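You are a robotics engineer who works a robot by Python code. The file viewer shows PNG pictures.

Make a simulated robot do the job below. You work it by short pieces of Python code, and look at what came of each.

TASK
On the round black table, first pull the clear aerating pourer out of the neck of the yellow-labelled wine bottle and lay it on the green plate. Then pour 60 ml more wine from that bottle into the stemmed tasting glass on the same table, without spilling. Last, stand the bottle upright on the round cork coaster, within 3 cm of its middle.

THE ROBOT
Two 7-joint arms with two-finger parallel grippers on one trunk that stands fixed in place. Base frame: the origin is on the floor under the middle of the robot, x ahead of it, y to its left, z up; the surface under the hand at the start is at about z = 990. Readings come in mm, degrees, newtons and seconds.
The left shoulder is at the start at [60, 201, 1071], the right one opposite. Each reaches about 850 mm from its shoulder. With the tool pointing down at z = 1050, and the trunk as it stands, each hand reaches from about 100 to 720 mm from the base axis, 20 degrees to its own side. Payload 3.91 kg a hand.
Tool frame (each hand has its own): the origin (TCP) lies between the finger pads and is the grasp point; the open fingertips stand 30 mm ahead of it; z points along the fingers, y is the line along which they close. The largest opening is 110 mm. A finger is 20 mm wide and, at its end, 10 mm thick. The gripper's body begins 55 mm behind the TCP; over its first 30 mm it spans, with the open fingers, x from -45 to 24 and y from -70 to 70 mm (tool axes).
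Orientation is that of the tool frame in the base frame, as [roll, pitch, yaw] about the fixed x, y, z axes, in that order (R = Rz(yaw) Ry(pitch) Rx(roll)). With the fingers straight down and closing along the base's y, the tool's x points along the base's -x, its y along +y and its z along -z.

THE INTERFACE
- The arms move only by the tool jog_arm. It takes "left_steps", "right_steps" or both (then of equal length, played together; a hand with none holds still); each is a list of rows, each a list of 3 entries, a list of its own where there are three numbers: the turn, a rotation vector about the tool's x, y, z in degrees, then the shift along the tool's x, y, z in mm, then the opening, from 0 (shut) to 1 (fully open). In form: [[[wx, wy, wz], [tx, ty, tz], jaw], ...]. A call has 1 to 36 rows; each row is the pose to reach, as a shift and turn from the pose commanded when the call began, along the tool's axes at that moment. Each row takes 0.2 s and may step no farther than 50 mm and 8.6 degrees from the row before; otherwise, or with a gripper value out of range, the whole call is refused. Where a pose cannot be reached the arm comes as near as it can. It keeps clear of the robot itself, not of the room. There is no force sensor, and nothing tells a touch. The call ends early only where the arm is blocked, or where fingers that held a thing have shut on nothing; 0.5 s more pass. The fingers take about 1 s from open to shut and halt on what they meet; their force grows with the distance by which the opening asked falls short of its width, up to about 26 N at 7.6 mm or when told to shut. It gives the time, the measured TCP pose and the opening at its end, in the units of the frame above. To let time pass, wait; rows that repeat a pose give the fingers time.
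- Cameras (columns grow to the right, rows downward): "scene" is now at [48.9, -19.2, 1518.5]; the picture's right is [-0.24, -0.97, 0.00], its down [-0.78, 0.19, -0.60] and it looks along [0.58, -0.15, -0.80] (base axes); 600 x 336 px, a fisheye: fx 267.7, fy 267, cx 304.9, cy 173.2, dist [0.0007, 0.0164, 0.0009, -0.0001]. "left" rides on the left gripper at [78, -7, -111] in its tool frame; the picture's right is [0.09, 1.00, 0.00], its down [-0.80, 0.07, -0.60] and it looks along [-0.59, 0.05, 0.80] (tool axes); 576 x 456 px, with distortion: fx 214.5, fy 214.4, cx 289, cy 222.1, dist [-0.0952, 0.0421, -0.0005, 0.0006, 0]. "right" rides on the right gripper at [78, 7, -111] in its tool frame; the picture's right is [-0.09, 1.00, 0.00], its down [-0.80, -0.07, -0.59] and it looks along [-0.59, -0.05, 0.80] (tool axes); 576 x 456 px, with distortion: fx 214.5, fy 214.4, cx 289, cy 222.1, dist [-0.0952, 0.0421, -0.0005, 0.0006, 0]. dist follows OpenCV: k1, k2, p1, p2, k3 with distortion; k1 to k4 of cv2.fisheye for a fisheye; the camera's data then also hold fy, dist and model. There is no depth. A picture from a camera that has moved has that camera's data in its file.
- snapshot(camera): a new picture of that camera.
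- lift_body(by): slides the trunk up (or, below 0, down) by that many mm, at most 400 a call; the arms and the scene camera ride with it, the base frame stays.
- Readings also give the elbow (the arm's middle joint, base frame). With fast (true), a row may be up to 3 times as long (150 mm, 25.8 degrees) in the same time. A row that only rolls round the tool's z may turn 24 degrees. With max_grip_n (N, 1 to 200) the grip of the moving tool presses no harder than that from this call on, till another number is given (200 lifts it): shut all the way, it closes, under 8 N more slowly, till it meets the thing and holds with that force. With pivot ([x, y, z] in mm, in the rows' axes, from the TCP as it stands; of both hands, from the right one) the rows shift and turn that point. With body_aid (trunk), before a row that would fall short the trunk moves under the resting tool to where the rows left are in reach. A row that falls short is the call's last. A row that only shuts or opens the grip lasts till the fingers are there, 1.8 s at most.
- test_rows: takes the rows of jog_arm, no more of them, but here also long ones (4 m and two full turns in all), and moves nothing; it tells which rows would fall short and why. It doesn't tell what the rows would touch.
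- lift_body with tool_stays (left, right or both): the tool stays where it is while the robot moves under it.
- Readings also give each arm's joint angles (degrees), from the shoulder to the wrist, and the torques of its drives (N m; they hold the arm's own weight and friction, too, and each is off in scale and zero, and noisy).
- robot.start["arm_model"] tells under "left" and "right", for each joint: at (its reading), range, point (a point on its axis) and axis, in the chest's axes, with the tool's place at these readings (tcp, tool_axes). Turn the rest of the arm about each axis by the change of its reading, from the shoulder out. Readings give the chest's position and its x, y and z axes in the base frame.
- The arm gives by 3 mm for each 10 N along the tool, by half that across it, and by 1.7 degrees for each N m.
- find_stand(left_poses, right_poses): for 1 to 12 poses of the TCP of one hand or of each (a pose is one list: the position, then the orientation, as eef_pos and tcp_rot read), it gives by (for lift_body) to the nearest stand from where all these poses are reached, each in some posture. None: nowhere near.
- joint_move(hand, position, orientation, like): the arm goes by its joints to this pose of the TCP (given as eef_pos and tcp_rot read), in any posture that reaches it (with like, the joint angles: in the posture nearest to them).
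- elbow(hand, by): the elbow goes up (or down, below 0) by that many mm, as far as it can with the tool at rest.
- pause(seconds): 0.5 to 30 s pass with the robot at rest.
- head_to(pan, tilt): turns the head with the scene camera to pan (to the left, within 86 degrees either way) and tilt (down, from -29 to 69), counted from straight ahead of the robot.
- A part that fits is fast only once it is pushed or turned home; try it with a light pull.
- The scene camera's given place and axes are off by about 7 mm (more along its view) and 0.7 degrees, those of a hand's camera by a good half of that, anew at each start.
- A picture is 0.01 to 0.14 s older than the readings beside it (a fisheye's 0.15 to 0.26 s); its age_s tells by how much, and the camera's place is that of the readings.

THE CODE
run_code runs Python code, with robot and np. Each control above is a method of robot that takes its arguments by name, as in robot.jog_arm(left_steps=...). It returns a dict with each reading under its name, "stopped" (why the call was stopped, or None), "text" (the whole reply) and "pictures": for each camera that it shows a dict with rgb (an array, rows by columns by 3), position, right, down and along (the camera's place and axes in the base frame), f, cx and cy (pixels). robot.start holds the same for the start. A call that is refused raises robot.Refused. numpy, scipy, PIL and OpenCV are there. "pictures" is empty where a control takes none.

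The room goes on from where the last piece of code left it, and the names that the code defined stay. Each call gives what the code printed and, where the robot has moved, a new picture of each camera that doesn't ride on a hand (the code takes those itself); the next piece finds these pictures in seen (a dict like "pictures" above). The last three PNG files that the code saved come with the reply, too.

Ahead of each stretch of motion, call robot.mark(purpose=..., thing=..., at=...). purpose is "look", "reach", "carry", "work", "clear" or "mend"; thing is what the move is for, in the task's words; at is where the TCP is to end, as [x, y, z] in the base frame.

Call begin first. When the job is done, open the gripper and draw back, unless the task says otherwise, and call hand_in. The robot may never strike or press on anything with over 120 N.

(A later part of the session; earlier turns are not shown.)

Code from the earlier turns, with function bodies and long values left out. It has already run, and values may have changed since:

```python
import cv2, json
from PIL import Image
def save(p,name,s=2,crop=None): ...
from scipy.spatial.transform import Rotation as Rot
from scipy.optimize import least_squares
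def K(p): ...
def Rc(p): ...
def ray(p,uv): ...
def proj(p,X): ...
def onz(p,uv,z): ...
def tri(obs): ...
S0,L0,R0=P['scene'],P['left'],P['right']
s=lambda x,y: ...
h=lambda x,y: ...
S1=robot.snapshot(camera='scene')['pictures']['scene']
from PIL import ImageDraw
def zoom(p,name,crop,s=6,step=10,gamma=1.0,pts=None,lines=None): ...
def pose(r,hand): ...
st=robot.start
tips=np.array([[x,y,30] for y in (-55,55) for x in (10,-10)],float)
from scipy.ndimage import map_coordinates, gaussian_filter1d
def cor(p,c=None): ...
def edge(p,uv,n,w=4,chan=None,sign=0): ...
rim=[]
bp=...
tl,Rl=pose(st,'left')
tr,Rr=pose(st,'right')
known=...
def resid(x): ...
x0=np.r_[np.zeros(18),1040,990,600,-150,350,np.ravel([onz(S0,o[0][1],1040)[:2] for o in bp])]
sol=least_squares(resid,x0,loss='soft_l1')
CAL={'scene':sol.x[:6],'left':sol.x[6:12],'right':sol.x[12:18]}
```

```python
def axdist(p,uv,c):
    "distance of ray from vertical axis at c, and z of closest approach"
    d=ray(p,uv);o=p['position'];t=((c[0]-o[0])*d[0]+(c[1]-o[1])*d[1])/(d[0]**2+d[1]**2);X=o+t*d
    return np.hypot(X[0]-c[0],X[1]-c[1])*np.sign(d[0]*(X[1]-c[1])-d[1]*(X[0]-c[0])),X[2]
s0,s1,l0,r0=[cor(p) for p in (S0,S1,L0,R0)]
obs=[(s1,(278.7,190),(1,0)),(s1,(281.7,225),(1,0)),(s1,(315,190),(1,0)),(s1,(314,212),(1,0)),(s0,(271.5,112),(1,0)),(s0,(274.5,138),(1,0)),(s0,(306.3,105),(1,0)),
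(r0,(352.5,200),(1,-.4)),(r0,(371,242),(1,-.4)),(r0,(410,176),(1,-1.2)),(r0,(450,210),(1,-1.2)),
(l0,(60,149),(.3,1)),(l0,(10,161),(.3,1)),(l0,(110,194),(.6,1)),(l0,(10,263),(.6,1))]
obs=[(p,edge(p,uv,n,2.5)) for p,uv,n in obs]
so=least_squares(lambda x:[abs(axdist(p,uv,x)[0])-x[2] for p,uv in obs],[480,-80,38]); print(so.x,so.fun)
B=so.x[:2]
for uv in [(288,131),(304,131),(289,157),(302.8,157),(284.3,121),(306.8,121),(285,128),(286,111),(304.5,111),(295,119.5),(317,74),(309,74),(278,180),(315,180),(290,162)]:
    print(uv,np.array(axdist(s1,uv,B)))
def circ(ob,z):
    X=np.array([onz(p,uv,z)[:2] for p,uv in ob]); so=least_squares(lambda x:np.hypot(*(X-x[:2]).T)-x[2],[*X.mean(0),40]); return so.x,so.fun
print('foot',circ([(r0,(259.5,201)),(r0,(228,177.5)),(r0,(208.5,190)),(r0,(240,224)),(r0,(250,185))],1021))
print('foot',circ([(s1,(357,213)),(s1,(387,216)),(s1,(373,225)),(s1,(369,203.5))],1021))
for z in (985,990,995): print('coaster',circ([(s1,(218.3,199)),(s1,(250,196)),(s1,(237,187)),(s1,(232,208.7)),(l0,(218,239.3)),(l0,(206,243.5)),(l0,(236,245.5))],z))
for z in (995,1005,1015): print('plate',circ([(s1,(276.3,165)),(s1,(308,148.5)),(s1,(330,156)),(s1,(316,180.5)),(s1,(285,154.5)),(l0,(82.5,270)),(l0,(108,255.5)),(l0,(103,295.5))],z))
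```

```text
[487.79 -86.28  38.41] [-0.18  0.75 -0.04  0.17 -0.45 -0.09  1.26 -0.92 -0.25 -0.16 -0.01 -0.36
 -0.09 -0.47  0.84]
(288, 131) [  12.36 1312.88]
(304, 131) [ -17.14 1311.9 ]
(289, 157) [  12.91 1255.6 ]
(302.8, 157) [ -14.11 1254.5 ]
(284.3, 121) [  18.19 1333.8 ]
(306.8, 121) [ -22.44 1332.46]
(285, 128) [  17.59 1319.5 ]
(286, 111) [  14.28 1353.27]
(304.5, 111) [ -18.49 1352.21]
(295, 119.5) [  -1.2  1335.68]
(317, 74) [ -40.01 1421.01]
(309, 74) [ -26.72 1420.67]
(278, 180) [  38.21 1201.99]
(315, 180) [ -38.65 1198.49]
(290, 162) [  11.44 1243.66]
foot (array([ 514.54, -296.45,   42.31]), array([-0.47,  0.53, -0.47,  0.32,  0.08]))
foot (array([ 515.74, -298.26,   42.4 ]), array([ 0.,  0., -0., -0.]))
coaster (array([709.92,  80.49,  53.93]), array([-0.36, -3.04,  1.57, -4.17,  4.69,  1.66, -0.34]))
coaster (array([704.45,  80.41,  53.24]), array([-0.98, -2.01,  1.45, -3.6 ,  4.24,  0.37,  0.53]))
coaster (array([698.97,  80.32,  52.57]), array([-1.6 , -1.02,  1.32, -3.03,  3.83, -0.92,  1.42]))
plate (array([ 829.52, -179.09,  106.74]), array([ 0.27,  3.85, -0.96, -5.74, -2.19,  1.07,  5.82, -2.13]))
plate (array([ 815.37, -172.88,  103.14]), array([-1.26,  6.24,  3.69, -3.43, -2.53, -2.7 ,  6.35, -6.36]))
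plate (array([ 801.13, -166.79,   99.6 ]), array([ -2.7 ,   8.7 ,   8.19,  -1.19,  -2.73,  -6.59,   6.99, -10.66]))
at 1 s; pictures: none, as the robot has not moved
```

```python
from scipy.spatial.transform import Slerp, RotationSpline
from scipy.interpolate import CubicSpline, PchipInterpolator
def TR(yaw,pitch,roll=0):
    "tool z at yaw, pitch (up +); roll 0: tool x (camera side) down"
    y,p=np.radians([yaw,pitch]); z=np.array([np.cos(p)*np.cos(y),np.cos(p)*np.sin(y),np.sin(p)]); yy=np.array([-np.sin(y),np.cos(y),0]); x=np.cross(yy,z)
    return np.c_[x,yy,z]@Rot.from_euler('z',roll,degrees=True).as_matrix()
def eul(R): return Rot.from_matrix(R).as_euler('xyz',degrees=True)
CMD={'left':[*pose(st,'left'),1.0],'right':[*pose(st,'right'),1.0]}
def rows(hand,path):
    t0,R0_,_=CMD[hand]
    return [[Rot.from_matrix(R0_.T@R).as_rotvec(degrees=True).tolist(),(R0_.T@(np.array(t)-t0)).tolist(),float(j)] for t,R,j in path]
def test(**kw):
    r=robot.test_rows(**{h+'_steps':rows(h,p) for h,p in kw.items()}); print(r['text']); return r
AM=st['arm_model']
def fk(hand,q,chest=np.array(st['chest position']),ax=np.array(st['chest axes']).T):
    m=AM[hand];R=np.eye(3);t=np.zeros(3);pts=[]
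    for i in range(7):
        p=np.array(m['point'][i]);a=np.array(m['axis'][i]);pts.append(R@p+t)
        Ri=Rot.from_rotvec(a/np.linalg.norm(a)*np.radians(q[i]-m['at'][i])).as_matrix()
        t=R@(p-Ri@p)+t;R=R@Ri
    return chest+ax@(R@np.array(m['tcp'])+t),ax@R@np.array(m['tool_axes']).T,chest+np.array(pts)@ax.T
print(fk('left',st['left_joint angles']))
Bz=lambda z:np.array([*B,z])
for yaw in (10,25,40):
  for pit in (0,15):
    R=TR(yaw,pit); g=Bz(1327)-R[:,2]*15
    print('--right',yaw,pit)
    r=test(right=[(g-R[:,2]*60,R,.7),(g,R,.7),(g+[0,0,70],R,.7),([640,-180,1380],TR(10,-20),.7),([790,-180,1200],TR(0,-50),.7),([790,-180,1025],TR(0,-58),.7)])
print(r.keys())
```

```text
(array([ 418.75,  200.87, 1214.43]), array([[-1.,  0.,  0.],
       [ 0.,  1., -0.],
       [-0., -0., -1.]]), array([[  60.27,  145.6 ,  918.81],
       [  60.3 ,  200.8 , 1070.01],
       [  78.97,  229.12, 1165.59],
       [ 122.65,  295.05, 1388.55],
       [ 217.26,  264.97, 1398.51],
       [ 418.48,  200.91, 1419.43],
       [ 418.63,  200.9 , 1349.43]]))
--right 10 0
right hand would fall short: row 5, 6 (row 5: joint 4 at its end (1 is at the shoulder); short by 18.0 mm and 3.0 degrees; another posture of the arm reaches the last pose; with body_aid the robot looks for a place from which the rows are in reach)
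--right 10 15
right hand would fall short: row 5 (row 5: joint 4 at its end (1 is at the shoulder); short by 19.0 mm and 3.0 degrees; another posture of the arm reaches the last pose; with body_aid the robot looks for a place from which the rows are in reach)
--right 25 0
right hand would fall short: row 5, 6 (row 5: joint 4 at its end (1 is at the shoulder); short by 18.0 mm and 3.0 degrees; another posture of the arm reaches the last pose; with body_aid the robot looks for a place from which the rows are in reach)
--right 25 15
right hand would fall short: row 5 (row 5: joint 4 at its end (1 is at the shoulder); short by 19.0 mm and 3.0 degrees; another posture of the arm reaches the last pose; with body_aid the robot looks for a place from which the rows are in reach)
--right 40 0
right hand would fall short: row 5 (row 5: joint 4 at its end (1 is at the shoulder); short by 21.0 mm and 3.0 degrees; another posture of the arm reaches the last pose; with body_aid the robot looks for a place from which the rows are in reach)
--right 40 15
right hand would fall short: row 5 (row 5: joint 4 at its end (1 is at the shoulder); short by 19.0 mm and 3.0 degrees; another posture of the arm reaches the last pose; with body_aid the robot looks for a place from which the rows are in reach)
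dict_keys(['stopped', 'text', 'right hand would fall short', 'pictures'])
at 1 s; pictures: scene
```

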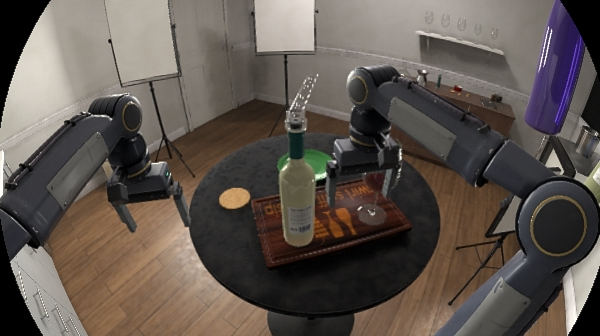

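```python
def ik(hand,t,R,q0,chest=np.array(st['chest position'])):
    rg=np.array(AM[hand]['range']); q0=np.clip(q0,rg[:,0]+.01,rg[:,1]-.01)
    def f(q):
        a,b,_=fk(hand,q,chest); return np.r_[(a-t),Rot.from_matrix(b@R.T).as_rotvec(degrees=True)*3,(q-q0)*.05]
    s=least_squares(f,q0,bounds=(rg[:,0],rg[:,1]),max_nfev=25); return s.x,np.linalg.norm(s.fun[:6])
def lin(a,b,n):
    sl=Slerp([0,1],Rot.from_matrix([a[1],b[1]]))
    return [(np.array(a[0])*(1-u)+np.array(b[0])*u,sl(u).as_matrix(),a[2]*(1-u)+b[2]*u) for u in np.arange(1,n+1)/n]
def simu(hand,wps,q=None,n=4):
    q=np.array(LAST[hand+'_joint angles']) if q is None else q; a=CMD[hand]
    for b in wps:
        for t,R,_ in lin(a,b,n): q,e=ik(hand,t,R,q,np.array(LAST['chest position']))
        pts=fk(hand,q,np.array(LAST['chest position']))[2]; print(np.round(q),'err %.1f'%e,'elbow',np.round(pts[3]),'wrist',np.round(pts[5])); a=b
LAST=st
G=np.array([515,-297.])
for yaw,pit in ((-45,0),(-30,-15),(-40,-20)):
    R=TR(yaw,pit); g=Bz(1145)-R[:,2]*5
    ax=np.array([np.cos(np.radians(yaw)),np.sin(np.radians(yaw)),0])
    lipT=R.T@(Bz(1322)-g)
    def pp(t,dz,yw):
        Rz=Rot.from_euler('z',yw-yaw,degrees=True).as_matrix()
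        Rr=Rz@Rot.from_rotvec(ax*t,degrees=True).as_matrix()@R; return (np.array([*G,1275+dz])-Rr@lipT,Rr,0)
    w=[(g-R[:,2]*90,R,1),(g,R,1),(g+[0,0,60],R,0),pp(60,30,-25),pp(85,0,-25),pp(50,50,-25),([703,80,1180],TR(-20,pit),0),([703,80,1115],TR(-20,pit),0)]
    print('--',yaw,pit); test(left=w); simu('left',w)
R=TR(25,15); g=Bz(1327)-R[:,2]*15
w=[(g-R[:,2]*60,R,.7),(g,R,.7),(g+[0,0,70],R,.7),([640,-180,1340],TR(10,-20),.7),([780,-180,1160],TR(0,-45),.7),([795,-180,1025],TR(0,-56),.7)]
test(right=w);simu('right',w)
```

```text
-- -45 0
left hand would fall short: row 6 (row 6: the arm would meet the other arm; short by 28.0 mm and 18.0 degrees; another posture of the arm reaches the last pose; with body_aid the robot looks for a place from which the rows are in reach)
[-21.  17.   4. 137. -24. -51.  -5.] err 0.1 elbow [ 150.  280. 1386.] wrist [ 276.  126. 1145.]
[-26.  29.   4. 121. -18. -47.  -8.] err 0.0 elbow [ 210.  234. 1371.] wrist [ 339.   62. 1145.]
[-27.  22.   6. 117. -17. -35.  -5.] err 0.0 elbow [ 172.  254. 1385.] wrist [ 339.   62. 1205.]
[-66.  46. -35.  92.  23. -30. -72.] err 0.1 elbow [ 157.   74. 1368.] wrist [ 389.  -69. 1216.]
[-71.  44. -45.  90.  15. -22. -86.] err 0.0 elbow [ 137.   76. 1375.] wrist [ 399.  -49. 1260.]
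[-67.  47. -33.  92.  28. -31. -66.] err 0.0 elbow [ 158.   68. 1365.] wrist [ 382.  -85. 1211.]
[-13.  37.  -3.  88. -17. -30.  -3.] err 0.1 elbow [ 260.  249. 1338.] wrist [ 510.  150. 1180.]
[-11.  44.  -4.  91. -18. -40.  -4.] err 0.0 elbow [ 290.  244. 1315.] wrist [ 510.  150. 1115.]
-- -30 -15
left hand would fall short: row 4, 5, 6, 7 (row 4: the arm would meet the other arm; short by 38.0 mm and 21.0 degrees; another posture of the arm reaches the last pose; with body_aid the robot looks for a place from which the rows are in reach)
[ -22.   10.   27.  130. -133.   35.  126.] err 0.3 elbow [ 117.  293. 1390.] wrist [ 237.   58. 1223.]
[ -21.   27.   24.  117. -142.   37.  126.] err 0.0 elbow [ 205.  252. 1371.] wrist [ 312.   15. 1199.]
[ -26.   21.   22.  112. -125.   29.  112.] err 0.0 elbow [ 167.  261. 1385.] wrist [ 312.   15. 1259.]
[ -44.   43.    7.   85. -119.   48.   51.] err 0.0 elbow [ 227.  135. 1357.] wrist [ 376. -115. 1244.]
[ -47.   40.    1.   84. -122.   47.   30.] err 0.0 elbow [ 211.  139. 1366.] wrist [ 383. -101. 1264.]
[ -44.   44.    9.   84. -116.   47.   58.] err 0.0 elbow [ 230.  131. 1354.] wrist [ 371. -126. 1246.]
[   2.   36.   24.   83. -132.   11.  100.] err 0.1 elbow [ 261.  302. 1323.] wrist [ 517.  148. 1233.]
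[  14.   45.   38.   87. -150.   20.  107.] err 0.0 elbow [ 293.  337. 1274.] wrist [ 517.  148. 1168.]
-- -40 -20
left hand would fall short: row 4, 5, 6, 7 (row 4: the arm would meet the other arm; short by 41.0 mm and 23.0 degrees; another posture of the arm reaches the last pose; with body_aid the robot looks for a place from which the rows are in reach)
[-56.   6. -20. 126.  13. -10. -27.] err 0.8 elbow [  79.  291. 1395.] wrist [ 272.   96. 1247.]
[-44.  23.  -9. 115.   3. -15. -16.] err 0.0 elbow [ 155.  223. 1394.] wrist [ 337.   41. 1217.]
[-55.  18. -19. 108.   8.  -4. -19.] err 0.0 elbow [ 122.  230. 1401.] wrist [ 337.   41. 1277.]
[-88.  72. -78.  82.   8.   7. -18.] err 0.0 elbow [  71.  -65. 1279.] wrist [ 375. -131. 1252.]
[-88.  75. -85.  81.  -3.   3. -28.] err 0.0 elbow [  71.  -75. 1265.] wrist [ 380. -119. 1266.]
[-88.  70. -76.  80.  12.   9. -14.] err 0.0 elbow [  70.  -59. 1286.] wrist [ 370. -141. 1257.]
[-17.  34.  -5.  80.   3.   1. -21.] err 0.2 elbow [ 243.  244. 1351.] wrist [ 522.  146. 1250.]
[-10.  39.   1.  85.  -0.  -8. -22.] err 0.0 elbow [ 269.  256. 1330.] wrist [ 522.  146. 1185.]
every row is in reach
[ -1. -14.  16. 133. -19. -38.   2.] err 0.1 elbow [ -20. -316. 1378.] wrist [ 243. -201. 1255.]
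[ -1.  -3.  19. 123. -12. -37.  -7.] err 0.0 elbow [  43. -318. 1387.] wrist [ 295. -176. 1270.]
[ -3.  -7.  22. 113. -10. -23.  -6.] err 0.0 elbow [  21. -319. 1385.] wrist [ 295. -176. 1340.]
[  12.   19.   38.   75.  126.  -31. -155.] err 0.1 elbow [ 166. -333. 1363.] wrist [ 450. -213. 1410.]
[  -1.   55.   30.   34.  123.  -56. -162.] err 0.1 elbow [ 339. -262. 1252.] wrist [ 635. -180. 1305.]
[   1.   69.   30.   26.  125.  -59. -166.] err 0.0 elbow [ 376. -247. 1183.] wrist [ 680. -180. 1195.]
at 1 s; pictures: scene
```

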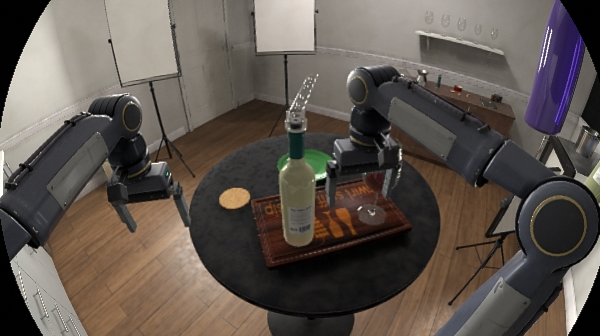

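```python
def smooth(hand,wps,v=38,w=7,n=None,start=None,ramp=3):
    W=[tuple(CMD[hand] if start is None else start)]+list(wps)
    T=np.array([x[0] for x in W],float);Rs=Rot.from_matrix([x[1] for x in W]);J=np.array([x[2] for x in W],float)
    c=np.r_[0,np.cumsum(np.maximum(np.hypot(np.linalg.norm(np.diff(T,axis=0),axis=1)/v,np.degrees((Rs[:-1].inv()*Rs[1:]).magnitude())/w),1e-3))]
    fT=PchipInterpolator(c,T); Q=Rs.as_quat()
    for i in range(1,len(Q)):
        if Q[i]@Q[i-1]<0: Q[i]*=-1
    fQ=PchipInterpolator(c,Q); fR=lambda u:Rot.from_quat(fQ(u))
    u=np.linspace(0,c[-1],400);Td=fT(u);Rd=fR(u)
    L=np.r_[0,np.cumsum(np.maximum(np.linalg.norm(np.diff(Td,axis=0),axis=1)/v,np.degrees((Rd[:-1].inv()*Rd[1:]).magnitude())/w)+1e-9)]
    prof=lambda n:np.array([min(1,(i+.6)/ramp,(n-i-.6)/ramp) for i in range(n)])
    if n is None:
        n=1
        while prof(n).sum()<L[-1]: n+=1
    pr=prof(n); us=np.interp(np.cumsum(pr)/pr.sum()*L[-1],L,u)
    return [(fT(x),fR(x).as_matrix(),float(np.interp(x,c,J))) for x in us]
def show(r,hands=('left','right')):
    print('t',r['time_s'],'stopped',r['stopped'])
    for h_ in hands: print(h_,np.array(r[h_+'_eef_pos']),np.array(r[h_+'_tcp_rot']),'w',r[h_+'_width'],'dcmd',np.array(r[h_+'_eef_pos'])-CMD[h_][0],Rot.from_matrix(pose(r,h_)[1]@CMD[h_][1].T).as_rotvec(degrees=True),'\n  q',np.array(r[h_+'_joint angles']),'tq',np.array(r[h_+'_joint torques']),'elb',np.array(r[h_+'_elbow']))
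def go(left=None,right=None,quiet=False,**kw):
    global LAST
    a={h_:p for h_,p in (('left',left),('right',right)) if p is not None}
    r=robot.jog_arm(**{h_+'_steps':rows(h_,p) for h_,p in a.items()},**kw)
    for h_,p in a.items():
        CMD[h_]=[np.array(p[-1][0],float),p[-1][1],p[-1][2]]
    LAST=r
    if not quiet: show(r,a.keys())
    if r['stopped']:
        print(r['text'])
        for h_ in a: CMD[h_][:2]=pose(r,h_)
    return r
def snap(c):
    p=robot.snapshot(camera=c)['pictures'][c]; p['cam']=c; return p
RL=TR(-50,-8); gL=Bz(1132)-RL[:,2]*3
RR=TR(33,15); gR=Bz(1327)-RR[:,2]*15
pr=smooth('right',[([395,-178,1255],TR(15,-38),.85),(gR-RR[:,2]*60,RR,.7)])
pl=smooth('left',[([392,70,1178],TR(-32,-36),1),(gL-RL[:,2]*90,RL,1)],n=len(pr))
print(len(pr))
test(left=pl+[(gL,RL,1)],right=pr+[(gR,RR,.7)])
```

```text
19
every row is in reach
at 1 s; pictures: scene
```

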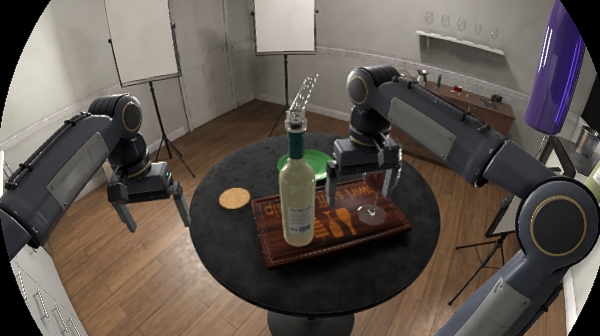

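```python
def gpts(j,hand):
    w=55*j; P_=[[x,s*(w+d),z] for x in(-10,10) for s in(-1,1) for d in(0,14) for z in(30,10,-10,-30,-55)]
    P_+=[[x,y,z] for x in(-45,-10,24) for y in(-72,-35,0,35,72) for z in(-55,-85,-120)]
    P_+=[[78+a,b+(7 if hand=='right' else -7),-111+c] for a in(-28,28) for b in(-24,24) for c in(-35,15)]
    P_+=[[50*np.cos(a),50*np.sin(a),z] for a in np.arange(0,6.28,.78) for z in(-150,-205,-240)]
    return np.array(P_,float)
def dcyl(X,c,r,z0,z1):
    a=np.hypot(X[:,0]-c[0],X[:,1]-c[1])-r;b=np.maximum(z0-X[:,2],X[:,2]-z1)
    return np.where((a<0)&(b<0),np.maximum(a,b),np.hypot(np.maximum(a,0),np.maximum(b,0))).min()
def clear(hand,path):
    out=[]
    for t,R,j in path:
        X=t+gpts(j,hand)@R.T
        onb=(X[:,0]>400)&(X[:,0]<660)&(X[:,1]<25)&(X[:,1]>-400)
        out.append([min(dcyl(X,B,39,1000,1230),dcyl(X,B,21,1230,1355)),dcyl(X,G,50,1000,1255),(X[:,2]-np.where(onb,1022,990)).min()])
    out=np.array(out);print(hand,'bottle,glass,ground',out.min(0),out.argmin(0))
clear('left',pl);clear('right',pr)
robot.mark(purpose='reach',thing='clear aerating pourer (right hand) and wine bottle (left hand)',at=pr[-1][0].tolist())
r=go(left=pl,right=pr)
S2,L2,R2=snap('scene'),snap('left'),snap('right'); rd2=r
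save(L2,'l.png');save(R2,'r.png');zoom(S2,'s.png',(210,60,430,270),5,20,gamma=.8)
```

```text
left bottle,glass,ground [ 43.13 194.21  63.34] [18 18 18]
right bottle,glass,ground [ 28.29  16.14 161.38] [0 0 0]
t 6.2 stopped None
left [ 427.4  -16.1 1145.6] [179.5  81.8 129.3] w 109.8 dcmd [-1.19 -0.37  0.66] [ 0.2   0.07 -0.2 ] 
  q [-27.1  12.3  -5.9 132.1 -41.2 -37.1  11.8] tq [-2.5  -7.02  1.86 -3.69  0.27 -0.99 -0.07] elb [ 126.9  281.3 1391.1]
right [ 426.  -126.5 1309.2] [ 0.4 75.  33.3] w 77.1 dcmd [-1.03 -0.77  1.61] [ 0.09  0.06 -0.09] 
  q [-54.9 -17.  -37.2 130.4 -33.6 -32.1   3.2] tq [-1.49  2.19  3.06 -6.04  0.08 -1.18 -0.01] elb [   1.8 -386.9 1349.2]
at 6 s; pictures: scene, l.png, r.png, s.png
```

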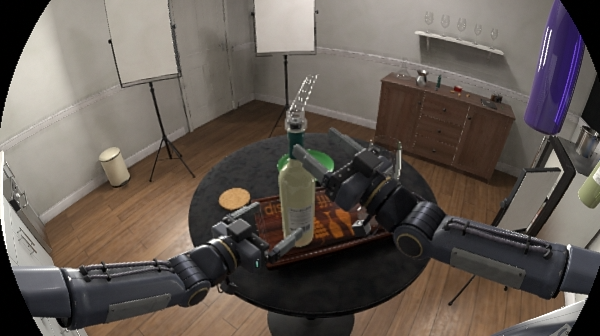

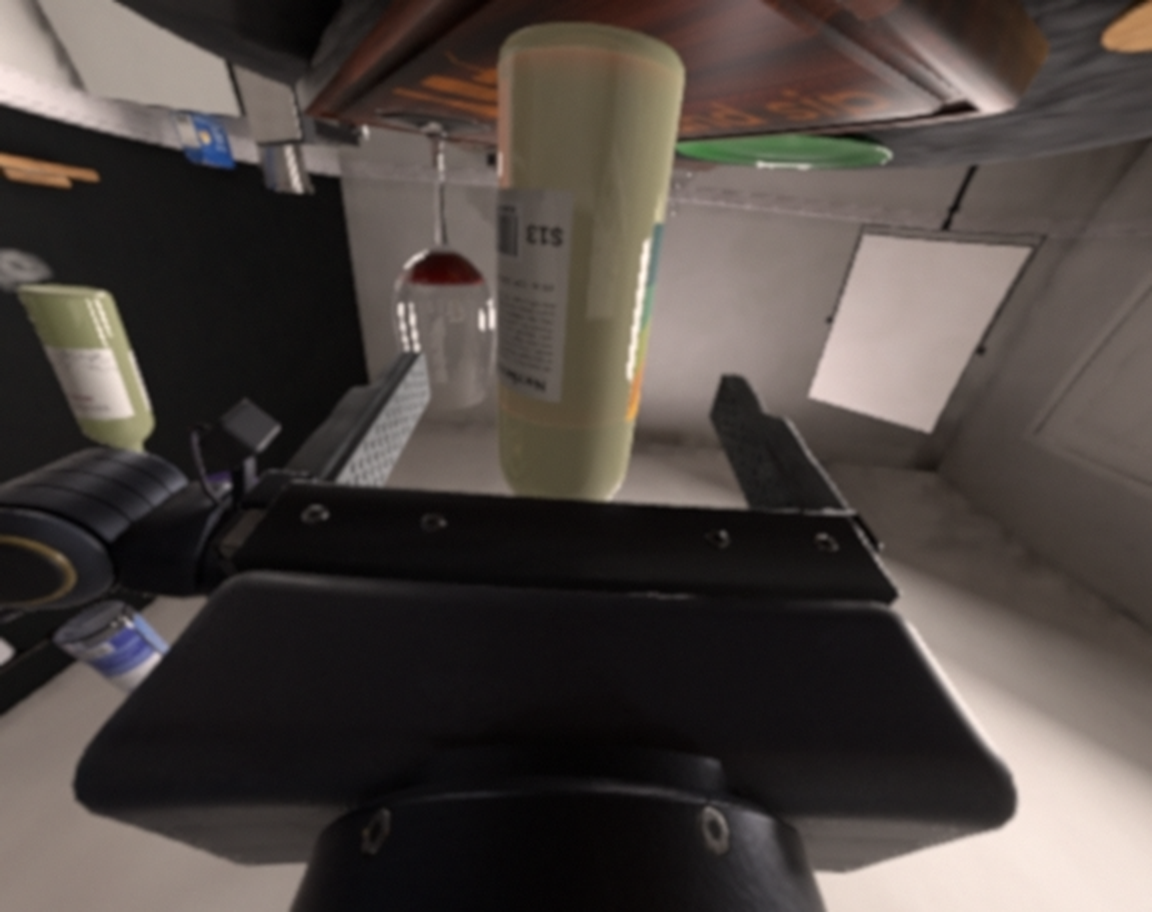

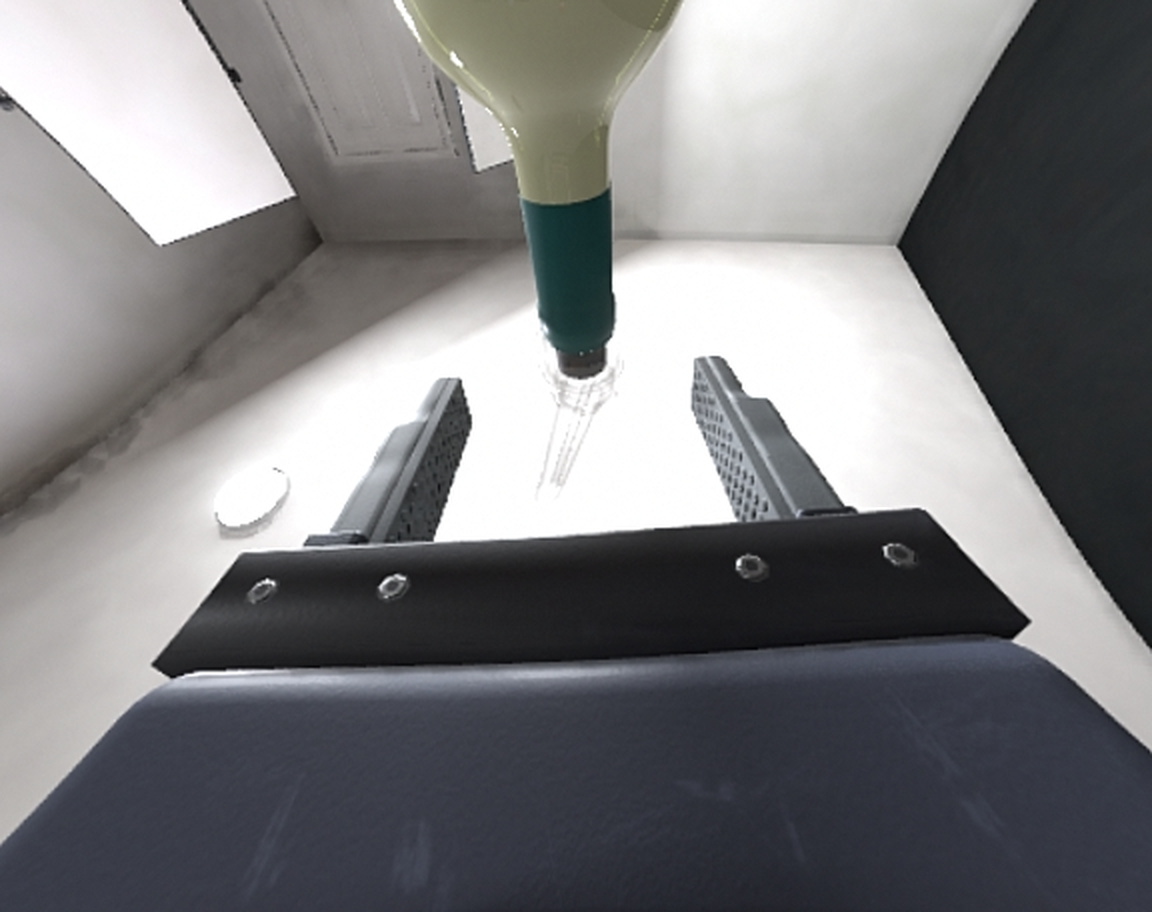

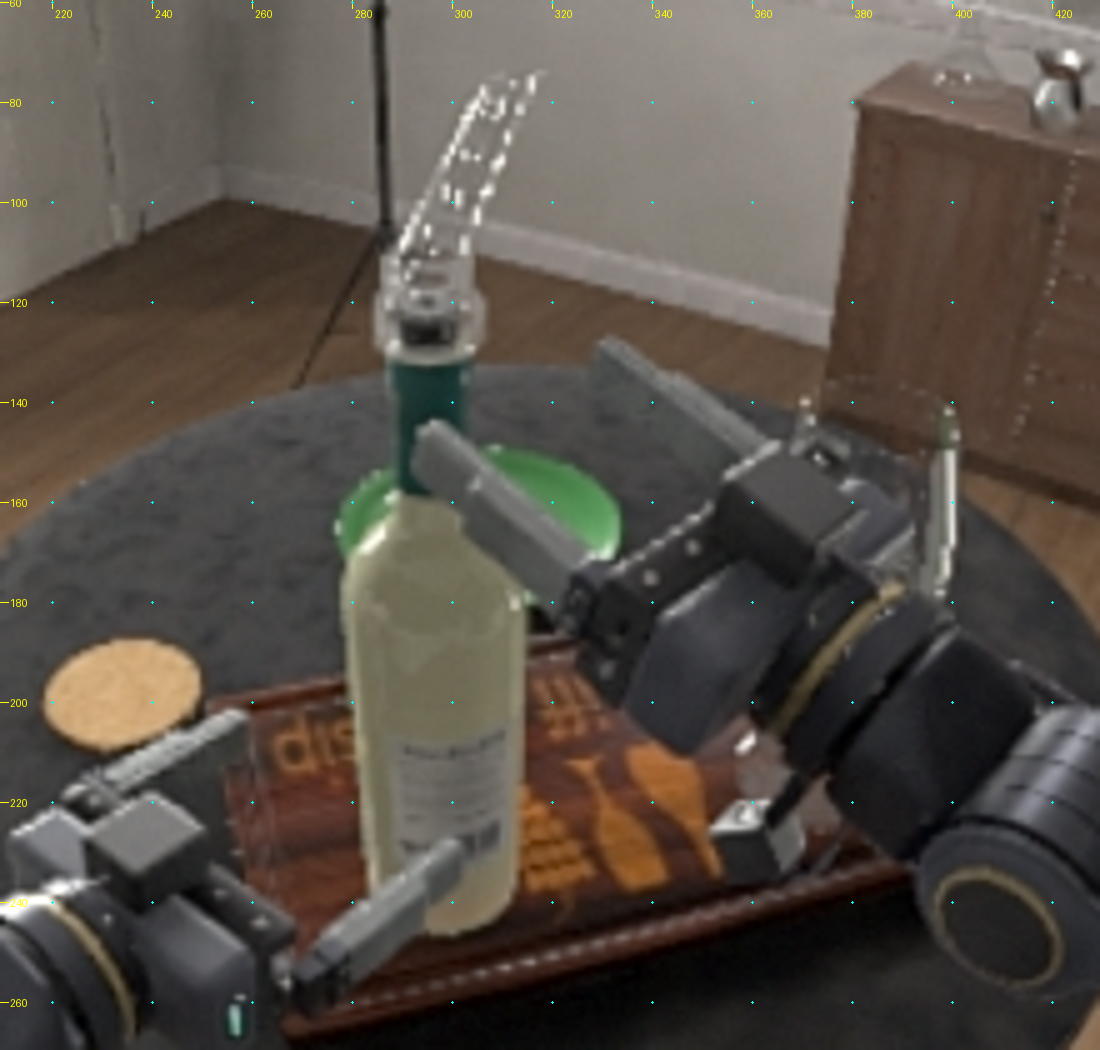

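```python
s2,l2,r2=[cor(p) for p in (S2,L2,R2)]
def ortho(p,c,name,w=(-60,60),z=(1100,1260),s=6,gamma=1.,ret=False):
    "picture resampled on the vertical plane through axis c facing the camera"
    d=np.array([c[0]-p['position'][0],c[1]-p['position'][1],0]);d/=np.linalg.norm(d);rt=np.array([d[1],-d[0],0])
    a=np.arange(w[0],w[1],1/s);b=np.arange(z[1],z[0],-1/s);A,Z=np.meshgrid(a,b)
    X=np.array([c[0],c[1],0])+A[...,None]*rt+Z[...,None]*np.array([0,0,1])
    uv=proj(p,X.reshape(-1,3)).reshape(*A.shape,2).astype(np.float32)
    im=cv2.remap(p['rgb'],uv[...,0],uv[...,1],cv2.INTER_CUBIC)
    if ret: return im,a,b
    I=Image.fromarray((255*(im/255.)**gamma).astype(np.uint8));dr=ImageDraw.Draw(I)
    for zz in range(z[0],z[1],10):
        y=(z[1]-zz)*s;dr.line([0,y,8,y],fill=(255,0,255));dr.text((10,y-5),str(zz),fill=(255,0,255))
        for aa in range(w[0],w[1],10):
            x=(aa-w[0])*s;dr.point([(x,y),(x+1,y),(x-1,y),(x,y+1),(x,y-1)],fill=(0,200,255))
    for aa in range(w[0],w[1],10): dr.text(((aa-w[0])*s,2),str(aa),fill=(255,0,255))
    I.save(name); print(name,'cam',p['position'],'dist',np.hypot(*(np.array(c)-p['position'][:2])))
ortho(r2,B,'a.png',(-60,60),(1240,1450),5,gamma=2.2)
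ortho(l2,B,'b.png',(-60,60),(990,1260),4)
ortho(l2,G,'c.png',(-70,70),(1000,1290),4)
```

```text
a.png cam [ 359.54 -162.32 1212.55] dist 149.09707203879586
b.png cam [ 346.73   74.62 1084.93] dist 213.97329646304794
c.png cam [ 346.73   74.62 1084.93] dist 407.9409919153136
at 6 s; pictures: a.png, b.png, c.png
```

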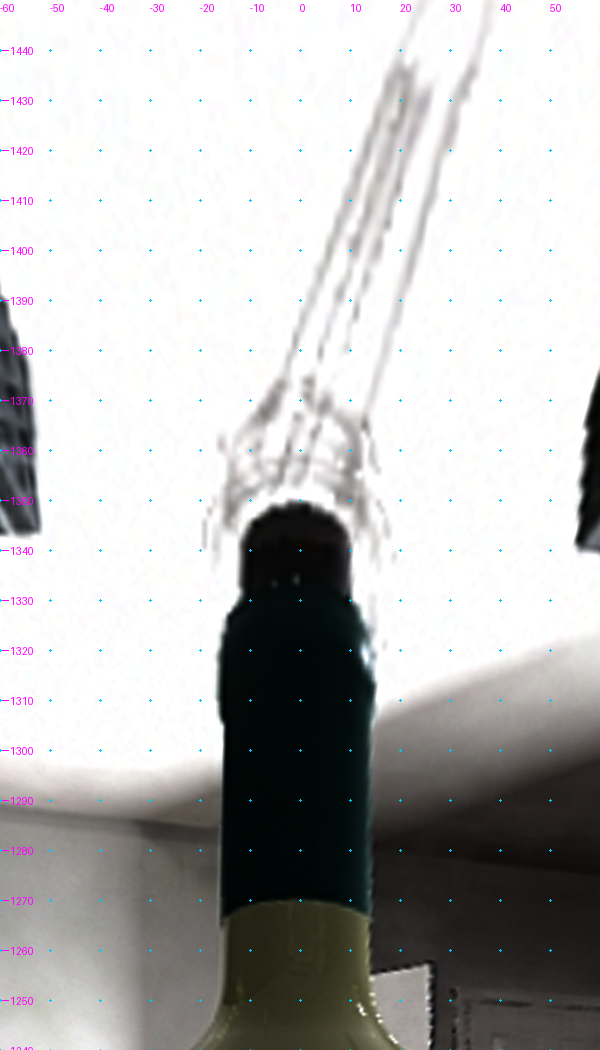

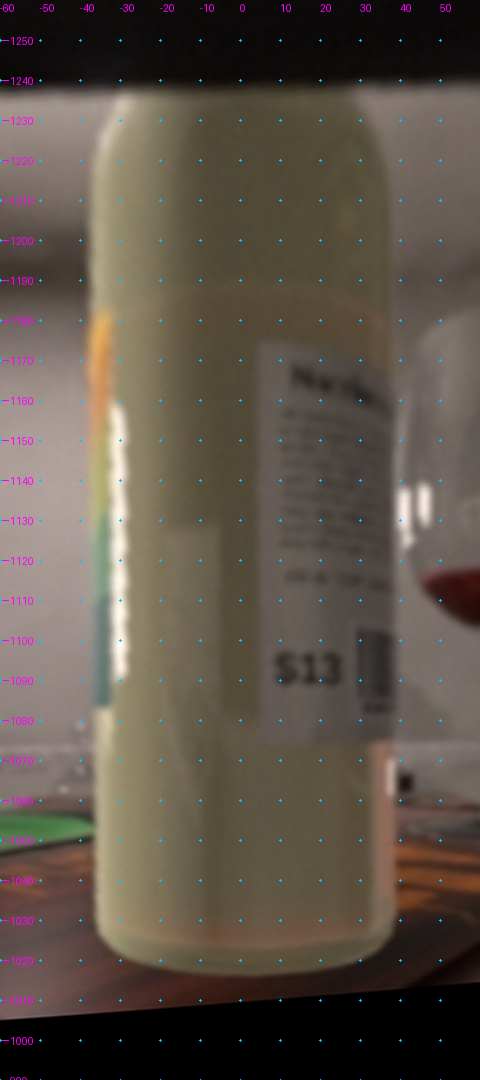

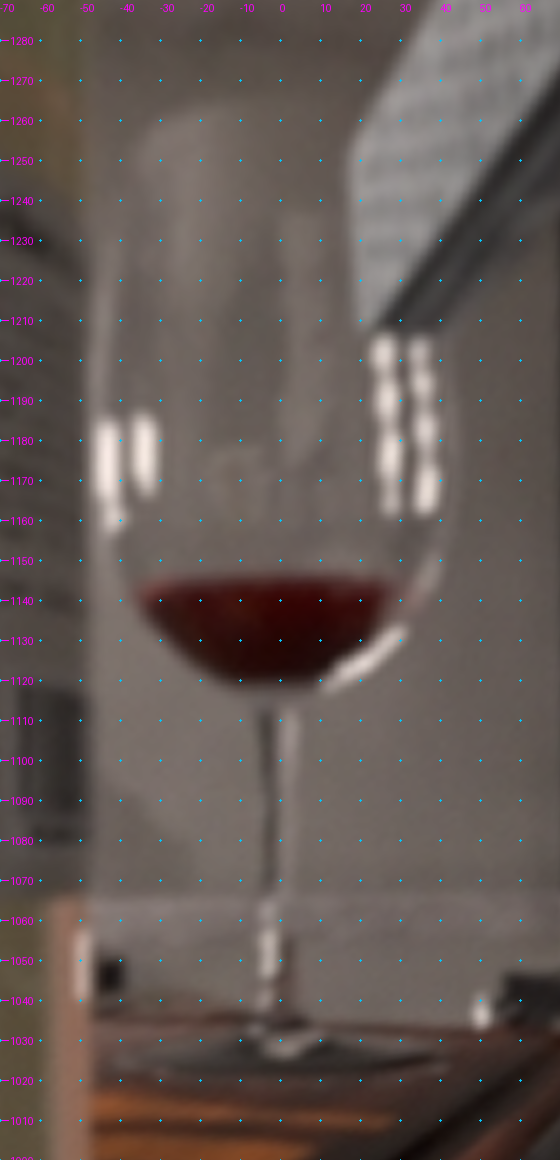

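```python
print('spout',tri([(s2,(313,75)),(r2,(273,249))]))
zoom(L2,'a.png',(320,0,576,110),5,20,gamma=.7)
zoom(L2,'b.png',(140,0,350,220),5,20,gamma=.7)
zoom(S2,'c.png',(270,120,410,200),9,10,gamma=.7)
```

```text
spout (array([ 483.74, -119.95, 1417.8 ]), [array([-0.2,  0.1]), array([-0.2,  0.2])])
at 6 s; pictures: a.png, b.png, c.png
```

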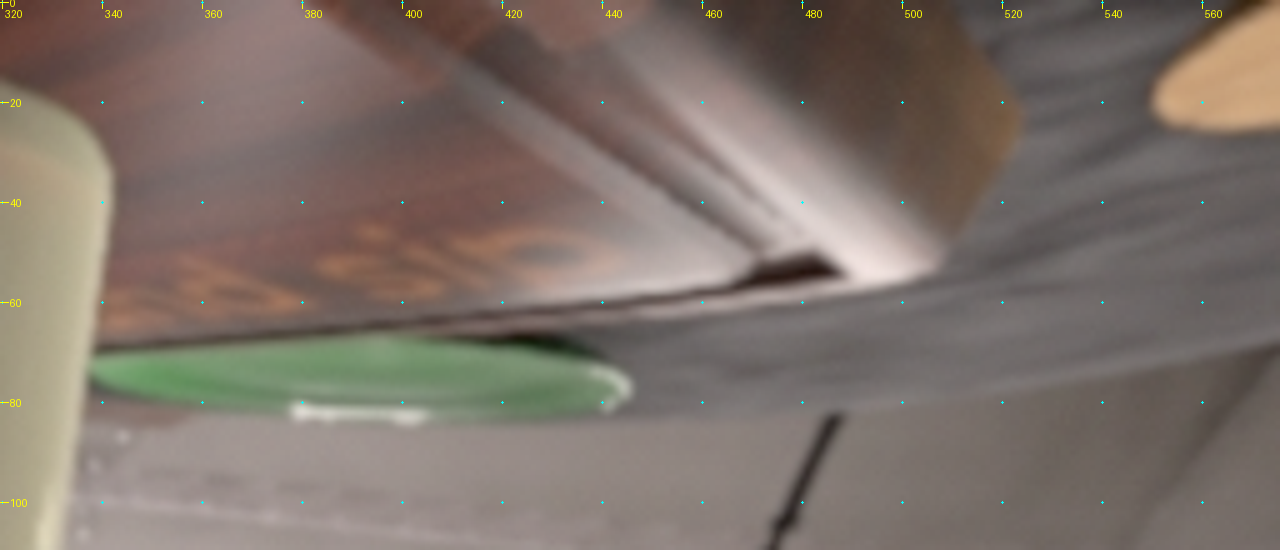

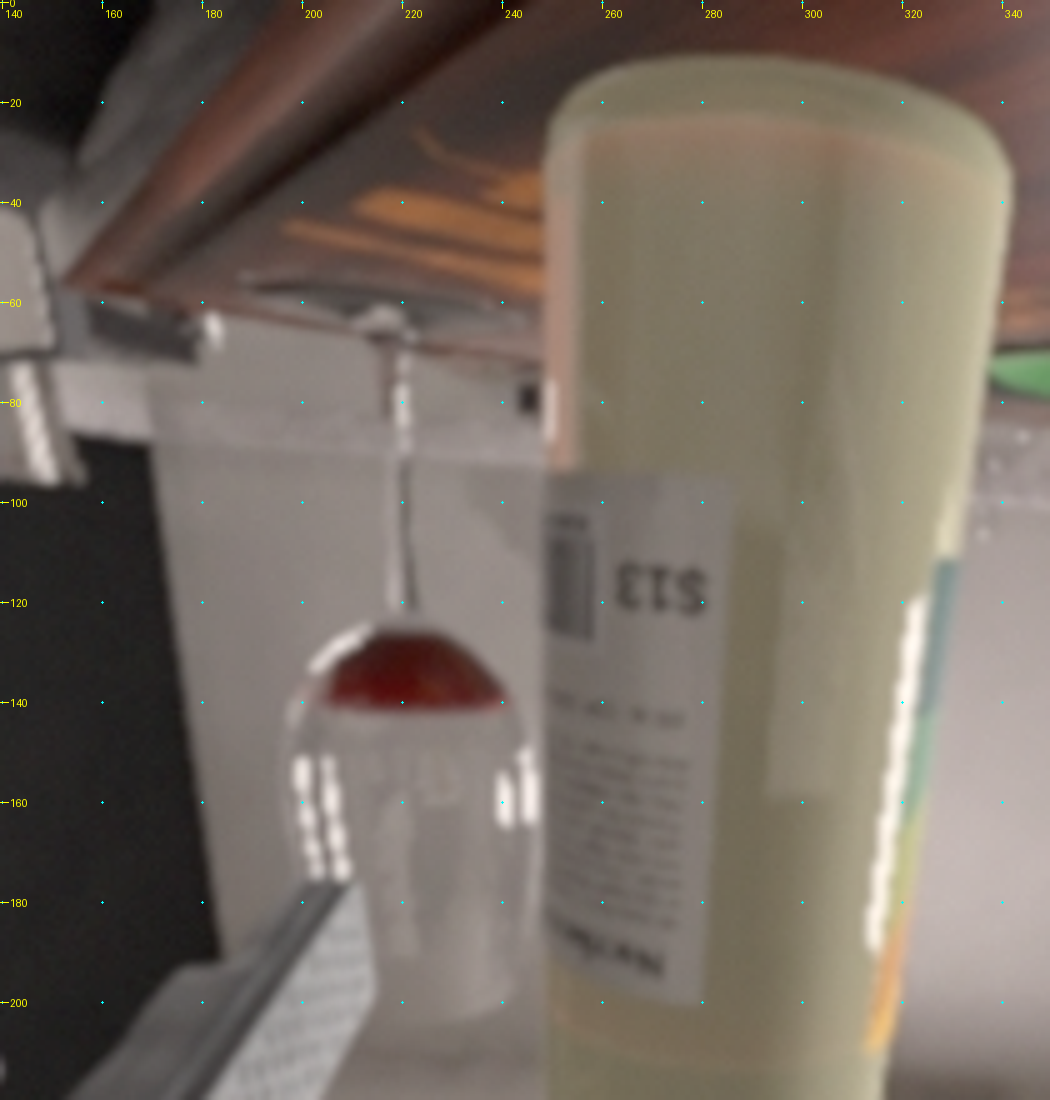

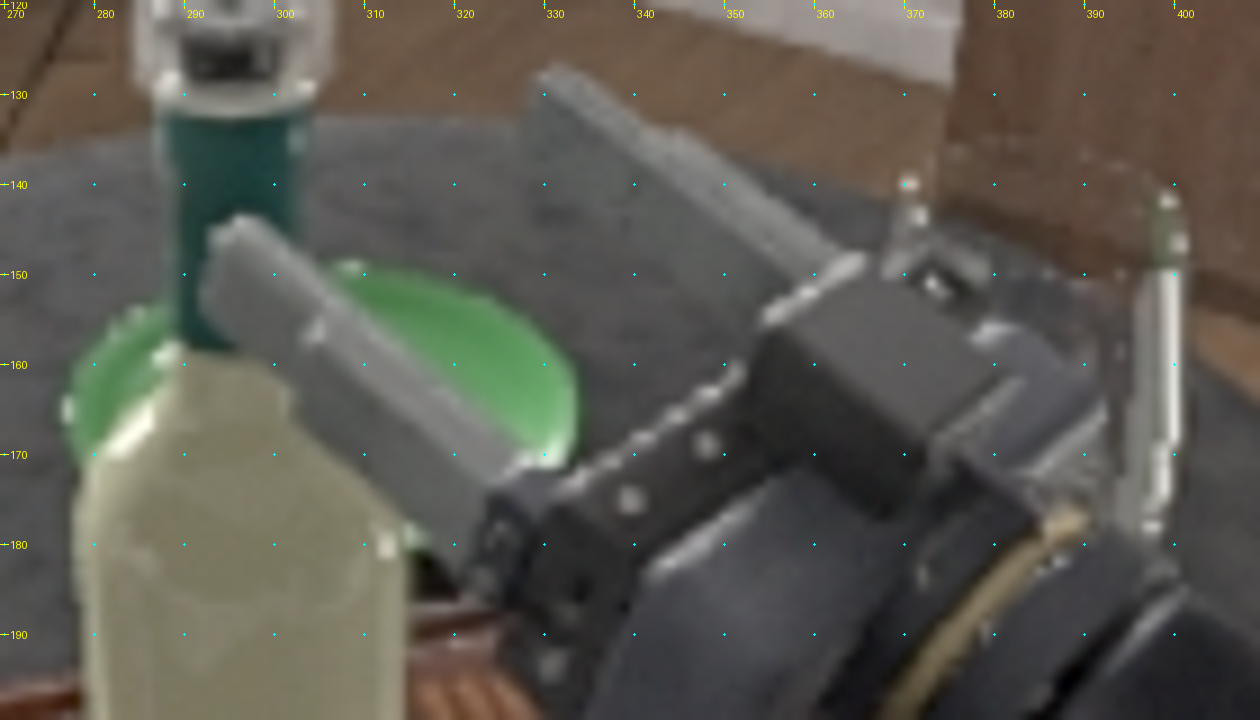

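```python
bp2=[list(o) for o in bp]
for i,uv in ((1,(153,56.5)),(2,(222.5,26)),(3,(210,41)),(4,(215,37.5)),(5,(195.5,46)),(6,(198,43.7)),(11,(396.5,45.5))): bp2[i].append((L2,uv))
bp2.append([(L2,(508,53)),(S0,(242,115)),(S1,(250.5,199.3))])
rim2=rim+[(L2,uv) for uv in ((440,84),(500,80.5),(560,70.5))]+[(S2,(315,132.5))]
plate=[(L2,uv) for uv in ((338,74),(446,77),(395,66.8),(400,84))]+[(S2,uv) for uv in ((276.3,165),(333.7,165),(308,148.7),(330,156.5))]+[(S1,(316,180.5)),(L0,(82.5,270)),(L0,(108,255.5)),(L0,(103,295.5))]
coast=[(L2,uv) for uv in ((550,20),(565,25.5))]+[(S1,(218.3,199)),(S1,(250,196)),(S1,(237,187)),(S1,(232,208.5)),(L0,(218,239.5)),(L0,(206,243.5)),(L0,(236,245.5))]
t_,R_=pose(rd2,'right');t2_,R2_=pose(rd2,'left')
known2=known+[(S2,t_+R_@[-10,-38.5,30],(329,128),1.2),(S2,t_+R_@[-10,38.5,30],(296.5,143.5),1.2),(S2,t2_+R2_@[-10,55,30],(259.5,202.5),1.2),(S2,t2_+R2_@[-10,-55,30],(299.5,227),1.2)]
ang=np.linspace(0,2*np.pi,721)
def cdist(p,uv,c):
    X=np.c_[c[0]+c[3]*np.cos(ang),c[1]+c[3]*np.sin(ang),np.full(len(ang),c[2])]-p['position'];X/=np.linalg.norm(X,axis=1)[:,None]
    d=ray(p,uv);i=np.argmax((X[:-1]+X[1:])@d/np.linalg.norm(X[:-1]+X[1:],axis=1));n=np.cross(X[i],X[i+1]);return n@d/np.linalg.norm(n)*p['f']
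def resid2(x):
    C={'scene':x[:6],'left':x[6:12],'right':x[12:18]}; zb=x[18];tb=x[19:23];pl_=x[23:27];co=x[27:31]; pts=x[31:].reshape(-1,2)
    res=[x[:6]/[5,5,10,.6,.6,.6],x[6:12]/[3,3,8,.4,.4,.4],x[12:18]/[3,3,8,.4,.4,.4]]
    cc={id(p):cor(p,C[p['cam']]) for p in (S0,S1,S2,L0,R0,L2,R2)}
    for o,xy in zip(bp2,pts):
        for p,uv in o: res.append((proj(cc[id(p)],[*xy,zb])-uv)/(1 if p is L2 else .6))
    for p,X,uv,sg in known2: res.append((proj(cc[id(p)],X)-uv)/sg)
    for ob,c in ((rim2,tb),(plate,pl_),(coast,co)): res.append([cdist(cc[id(p)],uv,c)/.7 for p,uv in ob])
    return np.concatenate(res)
x0=np.r_[sol.x[:18],1023,685,-177,983,408,830,-179,1000,105,703,80,993,53,np.ravel([onz(cor(o[0][0]),o[0][1],1023)[:2] for o in bp2])]
sol2=least_squares(resid2,x0,loss='soft_l1',diff_step=None,max_nfev=30)
x=sol2.x;print(x[:18].reshape(3,6),'board',x[18],'table',x[19:23],'plate',x[23:27],'coaster',x[27:31],x[31:].reshape(-1,2)[[0,1,-1]],sol2.cost)
print(np.sqrt(np.diag(np.linalg.inv(sol2.jac.T@sol2.jac)))[:31]);print(sol2.fun)
CAL={'scene':x[:6],'left':x[6:12],'right':x[12:18]}
s0,s1,l0,r0,s2,l2,r2=[cor(p) for p in (S0,S1,L0,R0,S2,L2,R2)]
ortho(r2,B,'a.png',(-60,60),(1240,1450),4,gamma=2.2)
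ortho(s1,B,'b.png',(-60,60),(1240,1450),4)
ortho(l2,B,'c.png',(-60,60),(1000,1210),4)
ortho(l2,G,'d.png',(-60,60),(1070,1280),4)
def hcat(names,out):
    I=[Image.open(n) for n in names];W=Image.new('RGB',(sum(i.width for i in I),max(i.height for i in I)));x=0
    for i in I: W.paste(i,(x,0));x+=i.width
    import os
    for n in names: os.remove(n)
    W.save(out)
hcat(['a.png','b.png','c.png','d.png'],'e.png')
```

```text
[[-1.01  1.98 -8.16 -0.93 -0.38  0.06]
 [ 3.73  0.22 -2.56  0.2  -0.12 -0.09]
 [-0.69 -2.09 14.2   0.42  0.54 -0.06]] board 1024.0842903447506 table [ 682.2  -175.98  979.57  408.03] plate [ 811.17 -173.6  1006.94  101.15] coaster [698.7   79.13 993.34  51.42] [[ 405.8     0.64]
 [ 441.56 -387.83]
 [ 639.12   23.95]] 43.053939013108376
[2.32 2.47 2.25 0.22 0.2  0.2  0.94 0.73 0.99 0.21 0.17 0.12 0.83 0.89
 0.97 0.24 0.24 0.21 0.71 2.77 1.93 2.25 2.57 3.68 2.45 2.05 1.37 3.58
 1.45 2.45 1.3 ]
[-0.2   0.4  -0.82 -1.56 -0.63  0.1   1.24  0.07 -0.32  0.51 -0.29 -0.22
 -0.23 -0.7   1.78  1.06  1.34 -0.16  0.06 -0.61  2.71  0.29 -1.88  0.05
 -0.83  1.38 -0.18  0.73 -0.96  1.18 -0.86  0.72 -0.38  0.46 -0.24 -0.02
  0.16 -1.19 -0.36 -0.6   0.02  1.72  0.19 -0.82 -1.03 -0.06  1.5  -0.08
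 -0.39 -0.37  0.45 -0.33  0.96 -0.67  0.46 -0.13  0.42  0.66 -0.83 -0.49
  0.15 -0.39  0.   -0.26  0.23 -0.24 -0.15  0.43 -0.11  0.17  0.38 -0.07
  0.22  0.03  0.08 -0.4   0.07 -0.17  0.81  0.2   0.39  0.22  0.15  0.2
  1.1   0.07 -0.59  0.29  0.49  1.6   0.4  -0.27  0.74  2.35  2.83  0.04
  1.66  0.54 -0.36 -0.57 -0.67  0.    0.15 -2.16  0.22  0.31 -0.3  -0.86
 -1.14  0.26 -0.28  0.94  0.08  0.25 -0.89  0.55  0.22  0.61 -1.09 -0.51
 -0.01 -0.83 -0.02 -0.45 -0.93 -1.08 -2.66  0.71 -0.7  -1.96 -1.68 -0.9
  0.67 -0.11  0.21  0.11 -0.53  1.03  0.29  0.17 -0.04 -0.33 -0.5  -0.63
 -0.37 -0.26 -1.01  0.44  0.96  0.75  0.92  0.5   0.55 -0.37  0.45  1.11
  1.45  0.16 -2.38 -0.15  0.35  0.43  0.33 -0.14 -0.85  0.03 -1.43  0.33
 -0.48  0.29  0.39 -0.43 -0.03  1.27  0.3   0.23 -0.15  0.07 -0.18 -0.
 -0.52  0.97 -0.38 -0.15]
a.png cam [ 359.11 -163.11 1212.55] dist 149.8740813815916
b.png cam [  57.02  -17.09 1547.61] dist 436.284140053831
c.png cam [ 345.02   76.85 1084.27] dist 216.77651676455966
d.png cam [ 345.02   76.85 1084.27] dist 410.6788889624083
at 6 s; pictures: e.png
```

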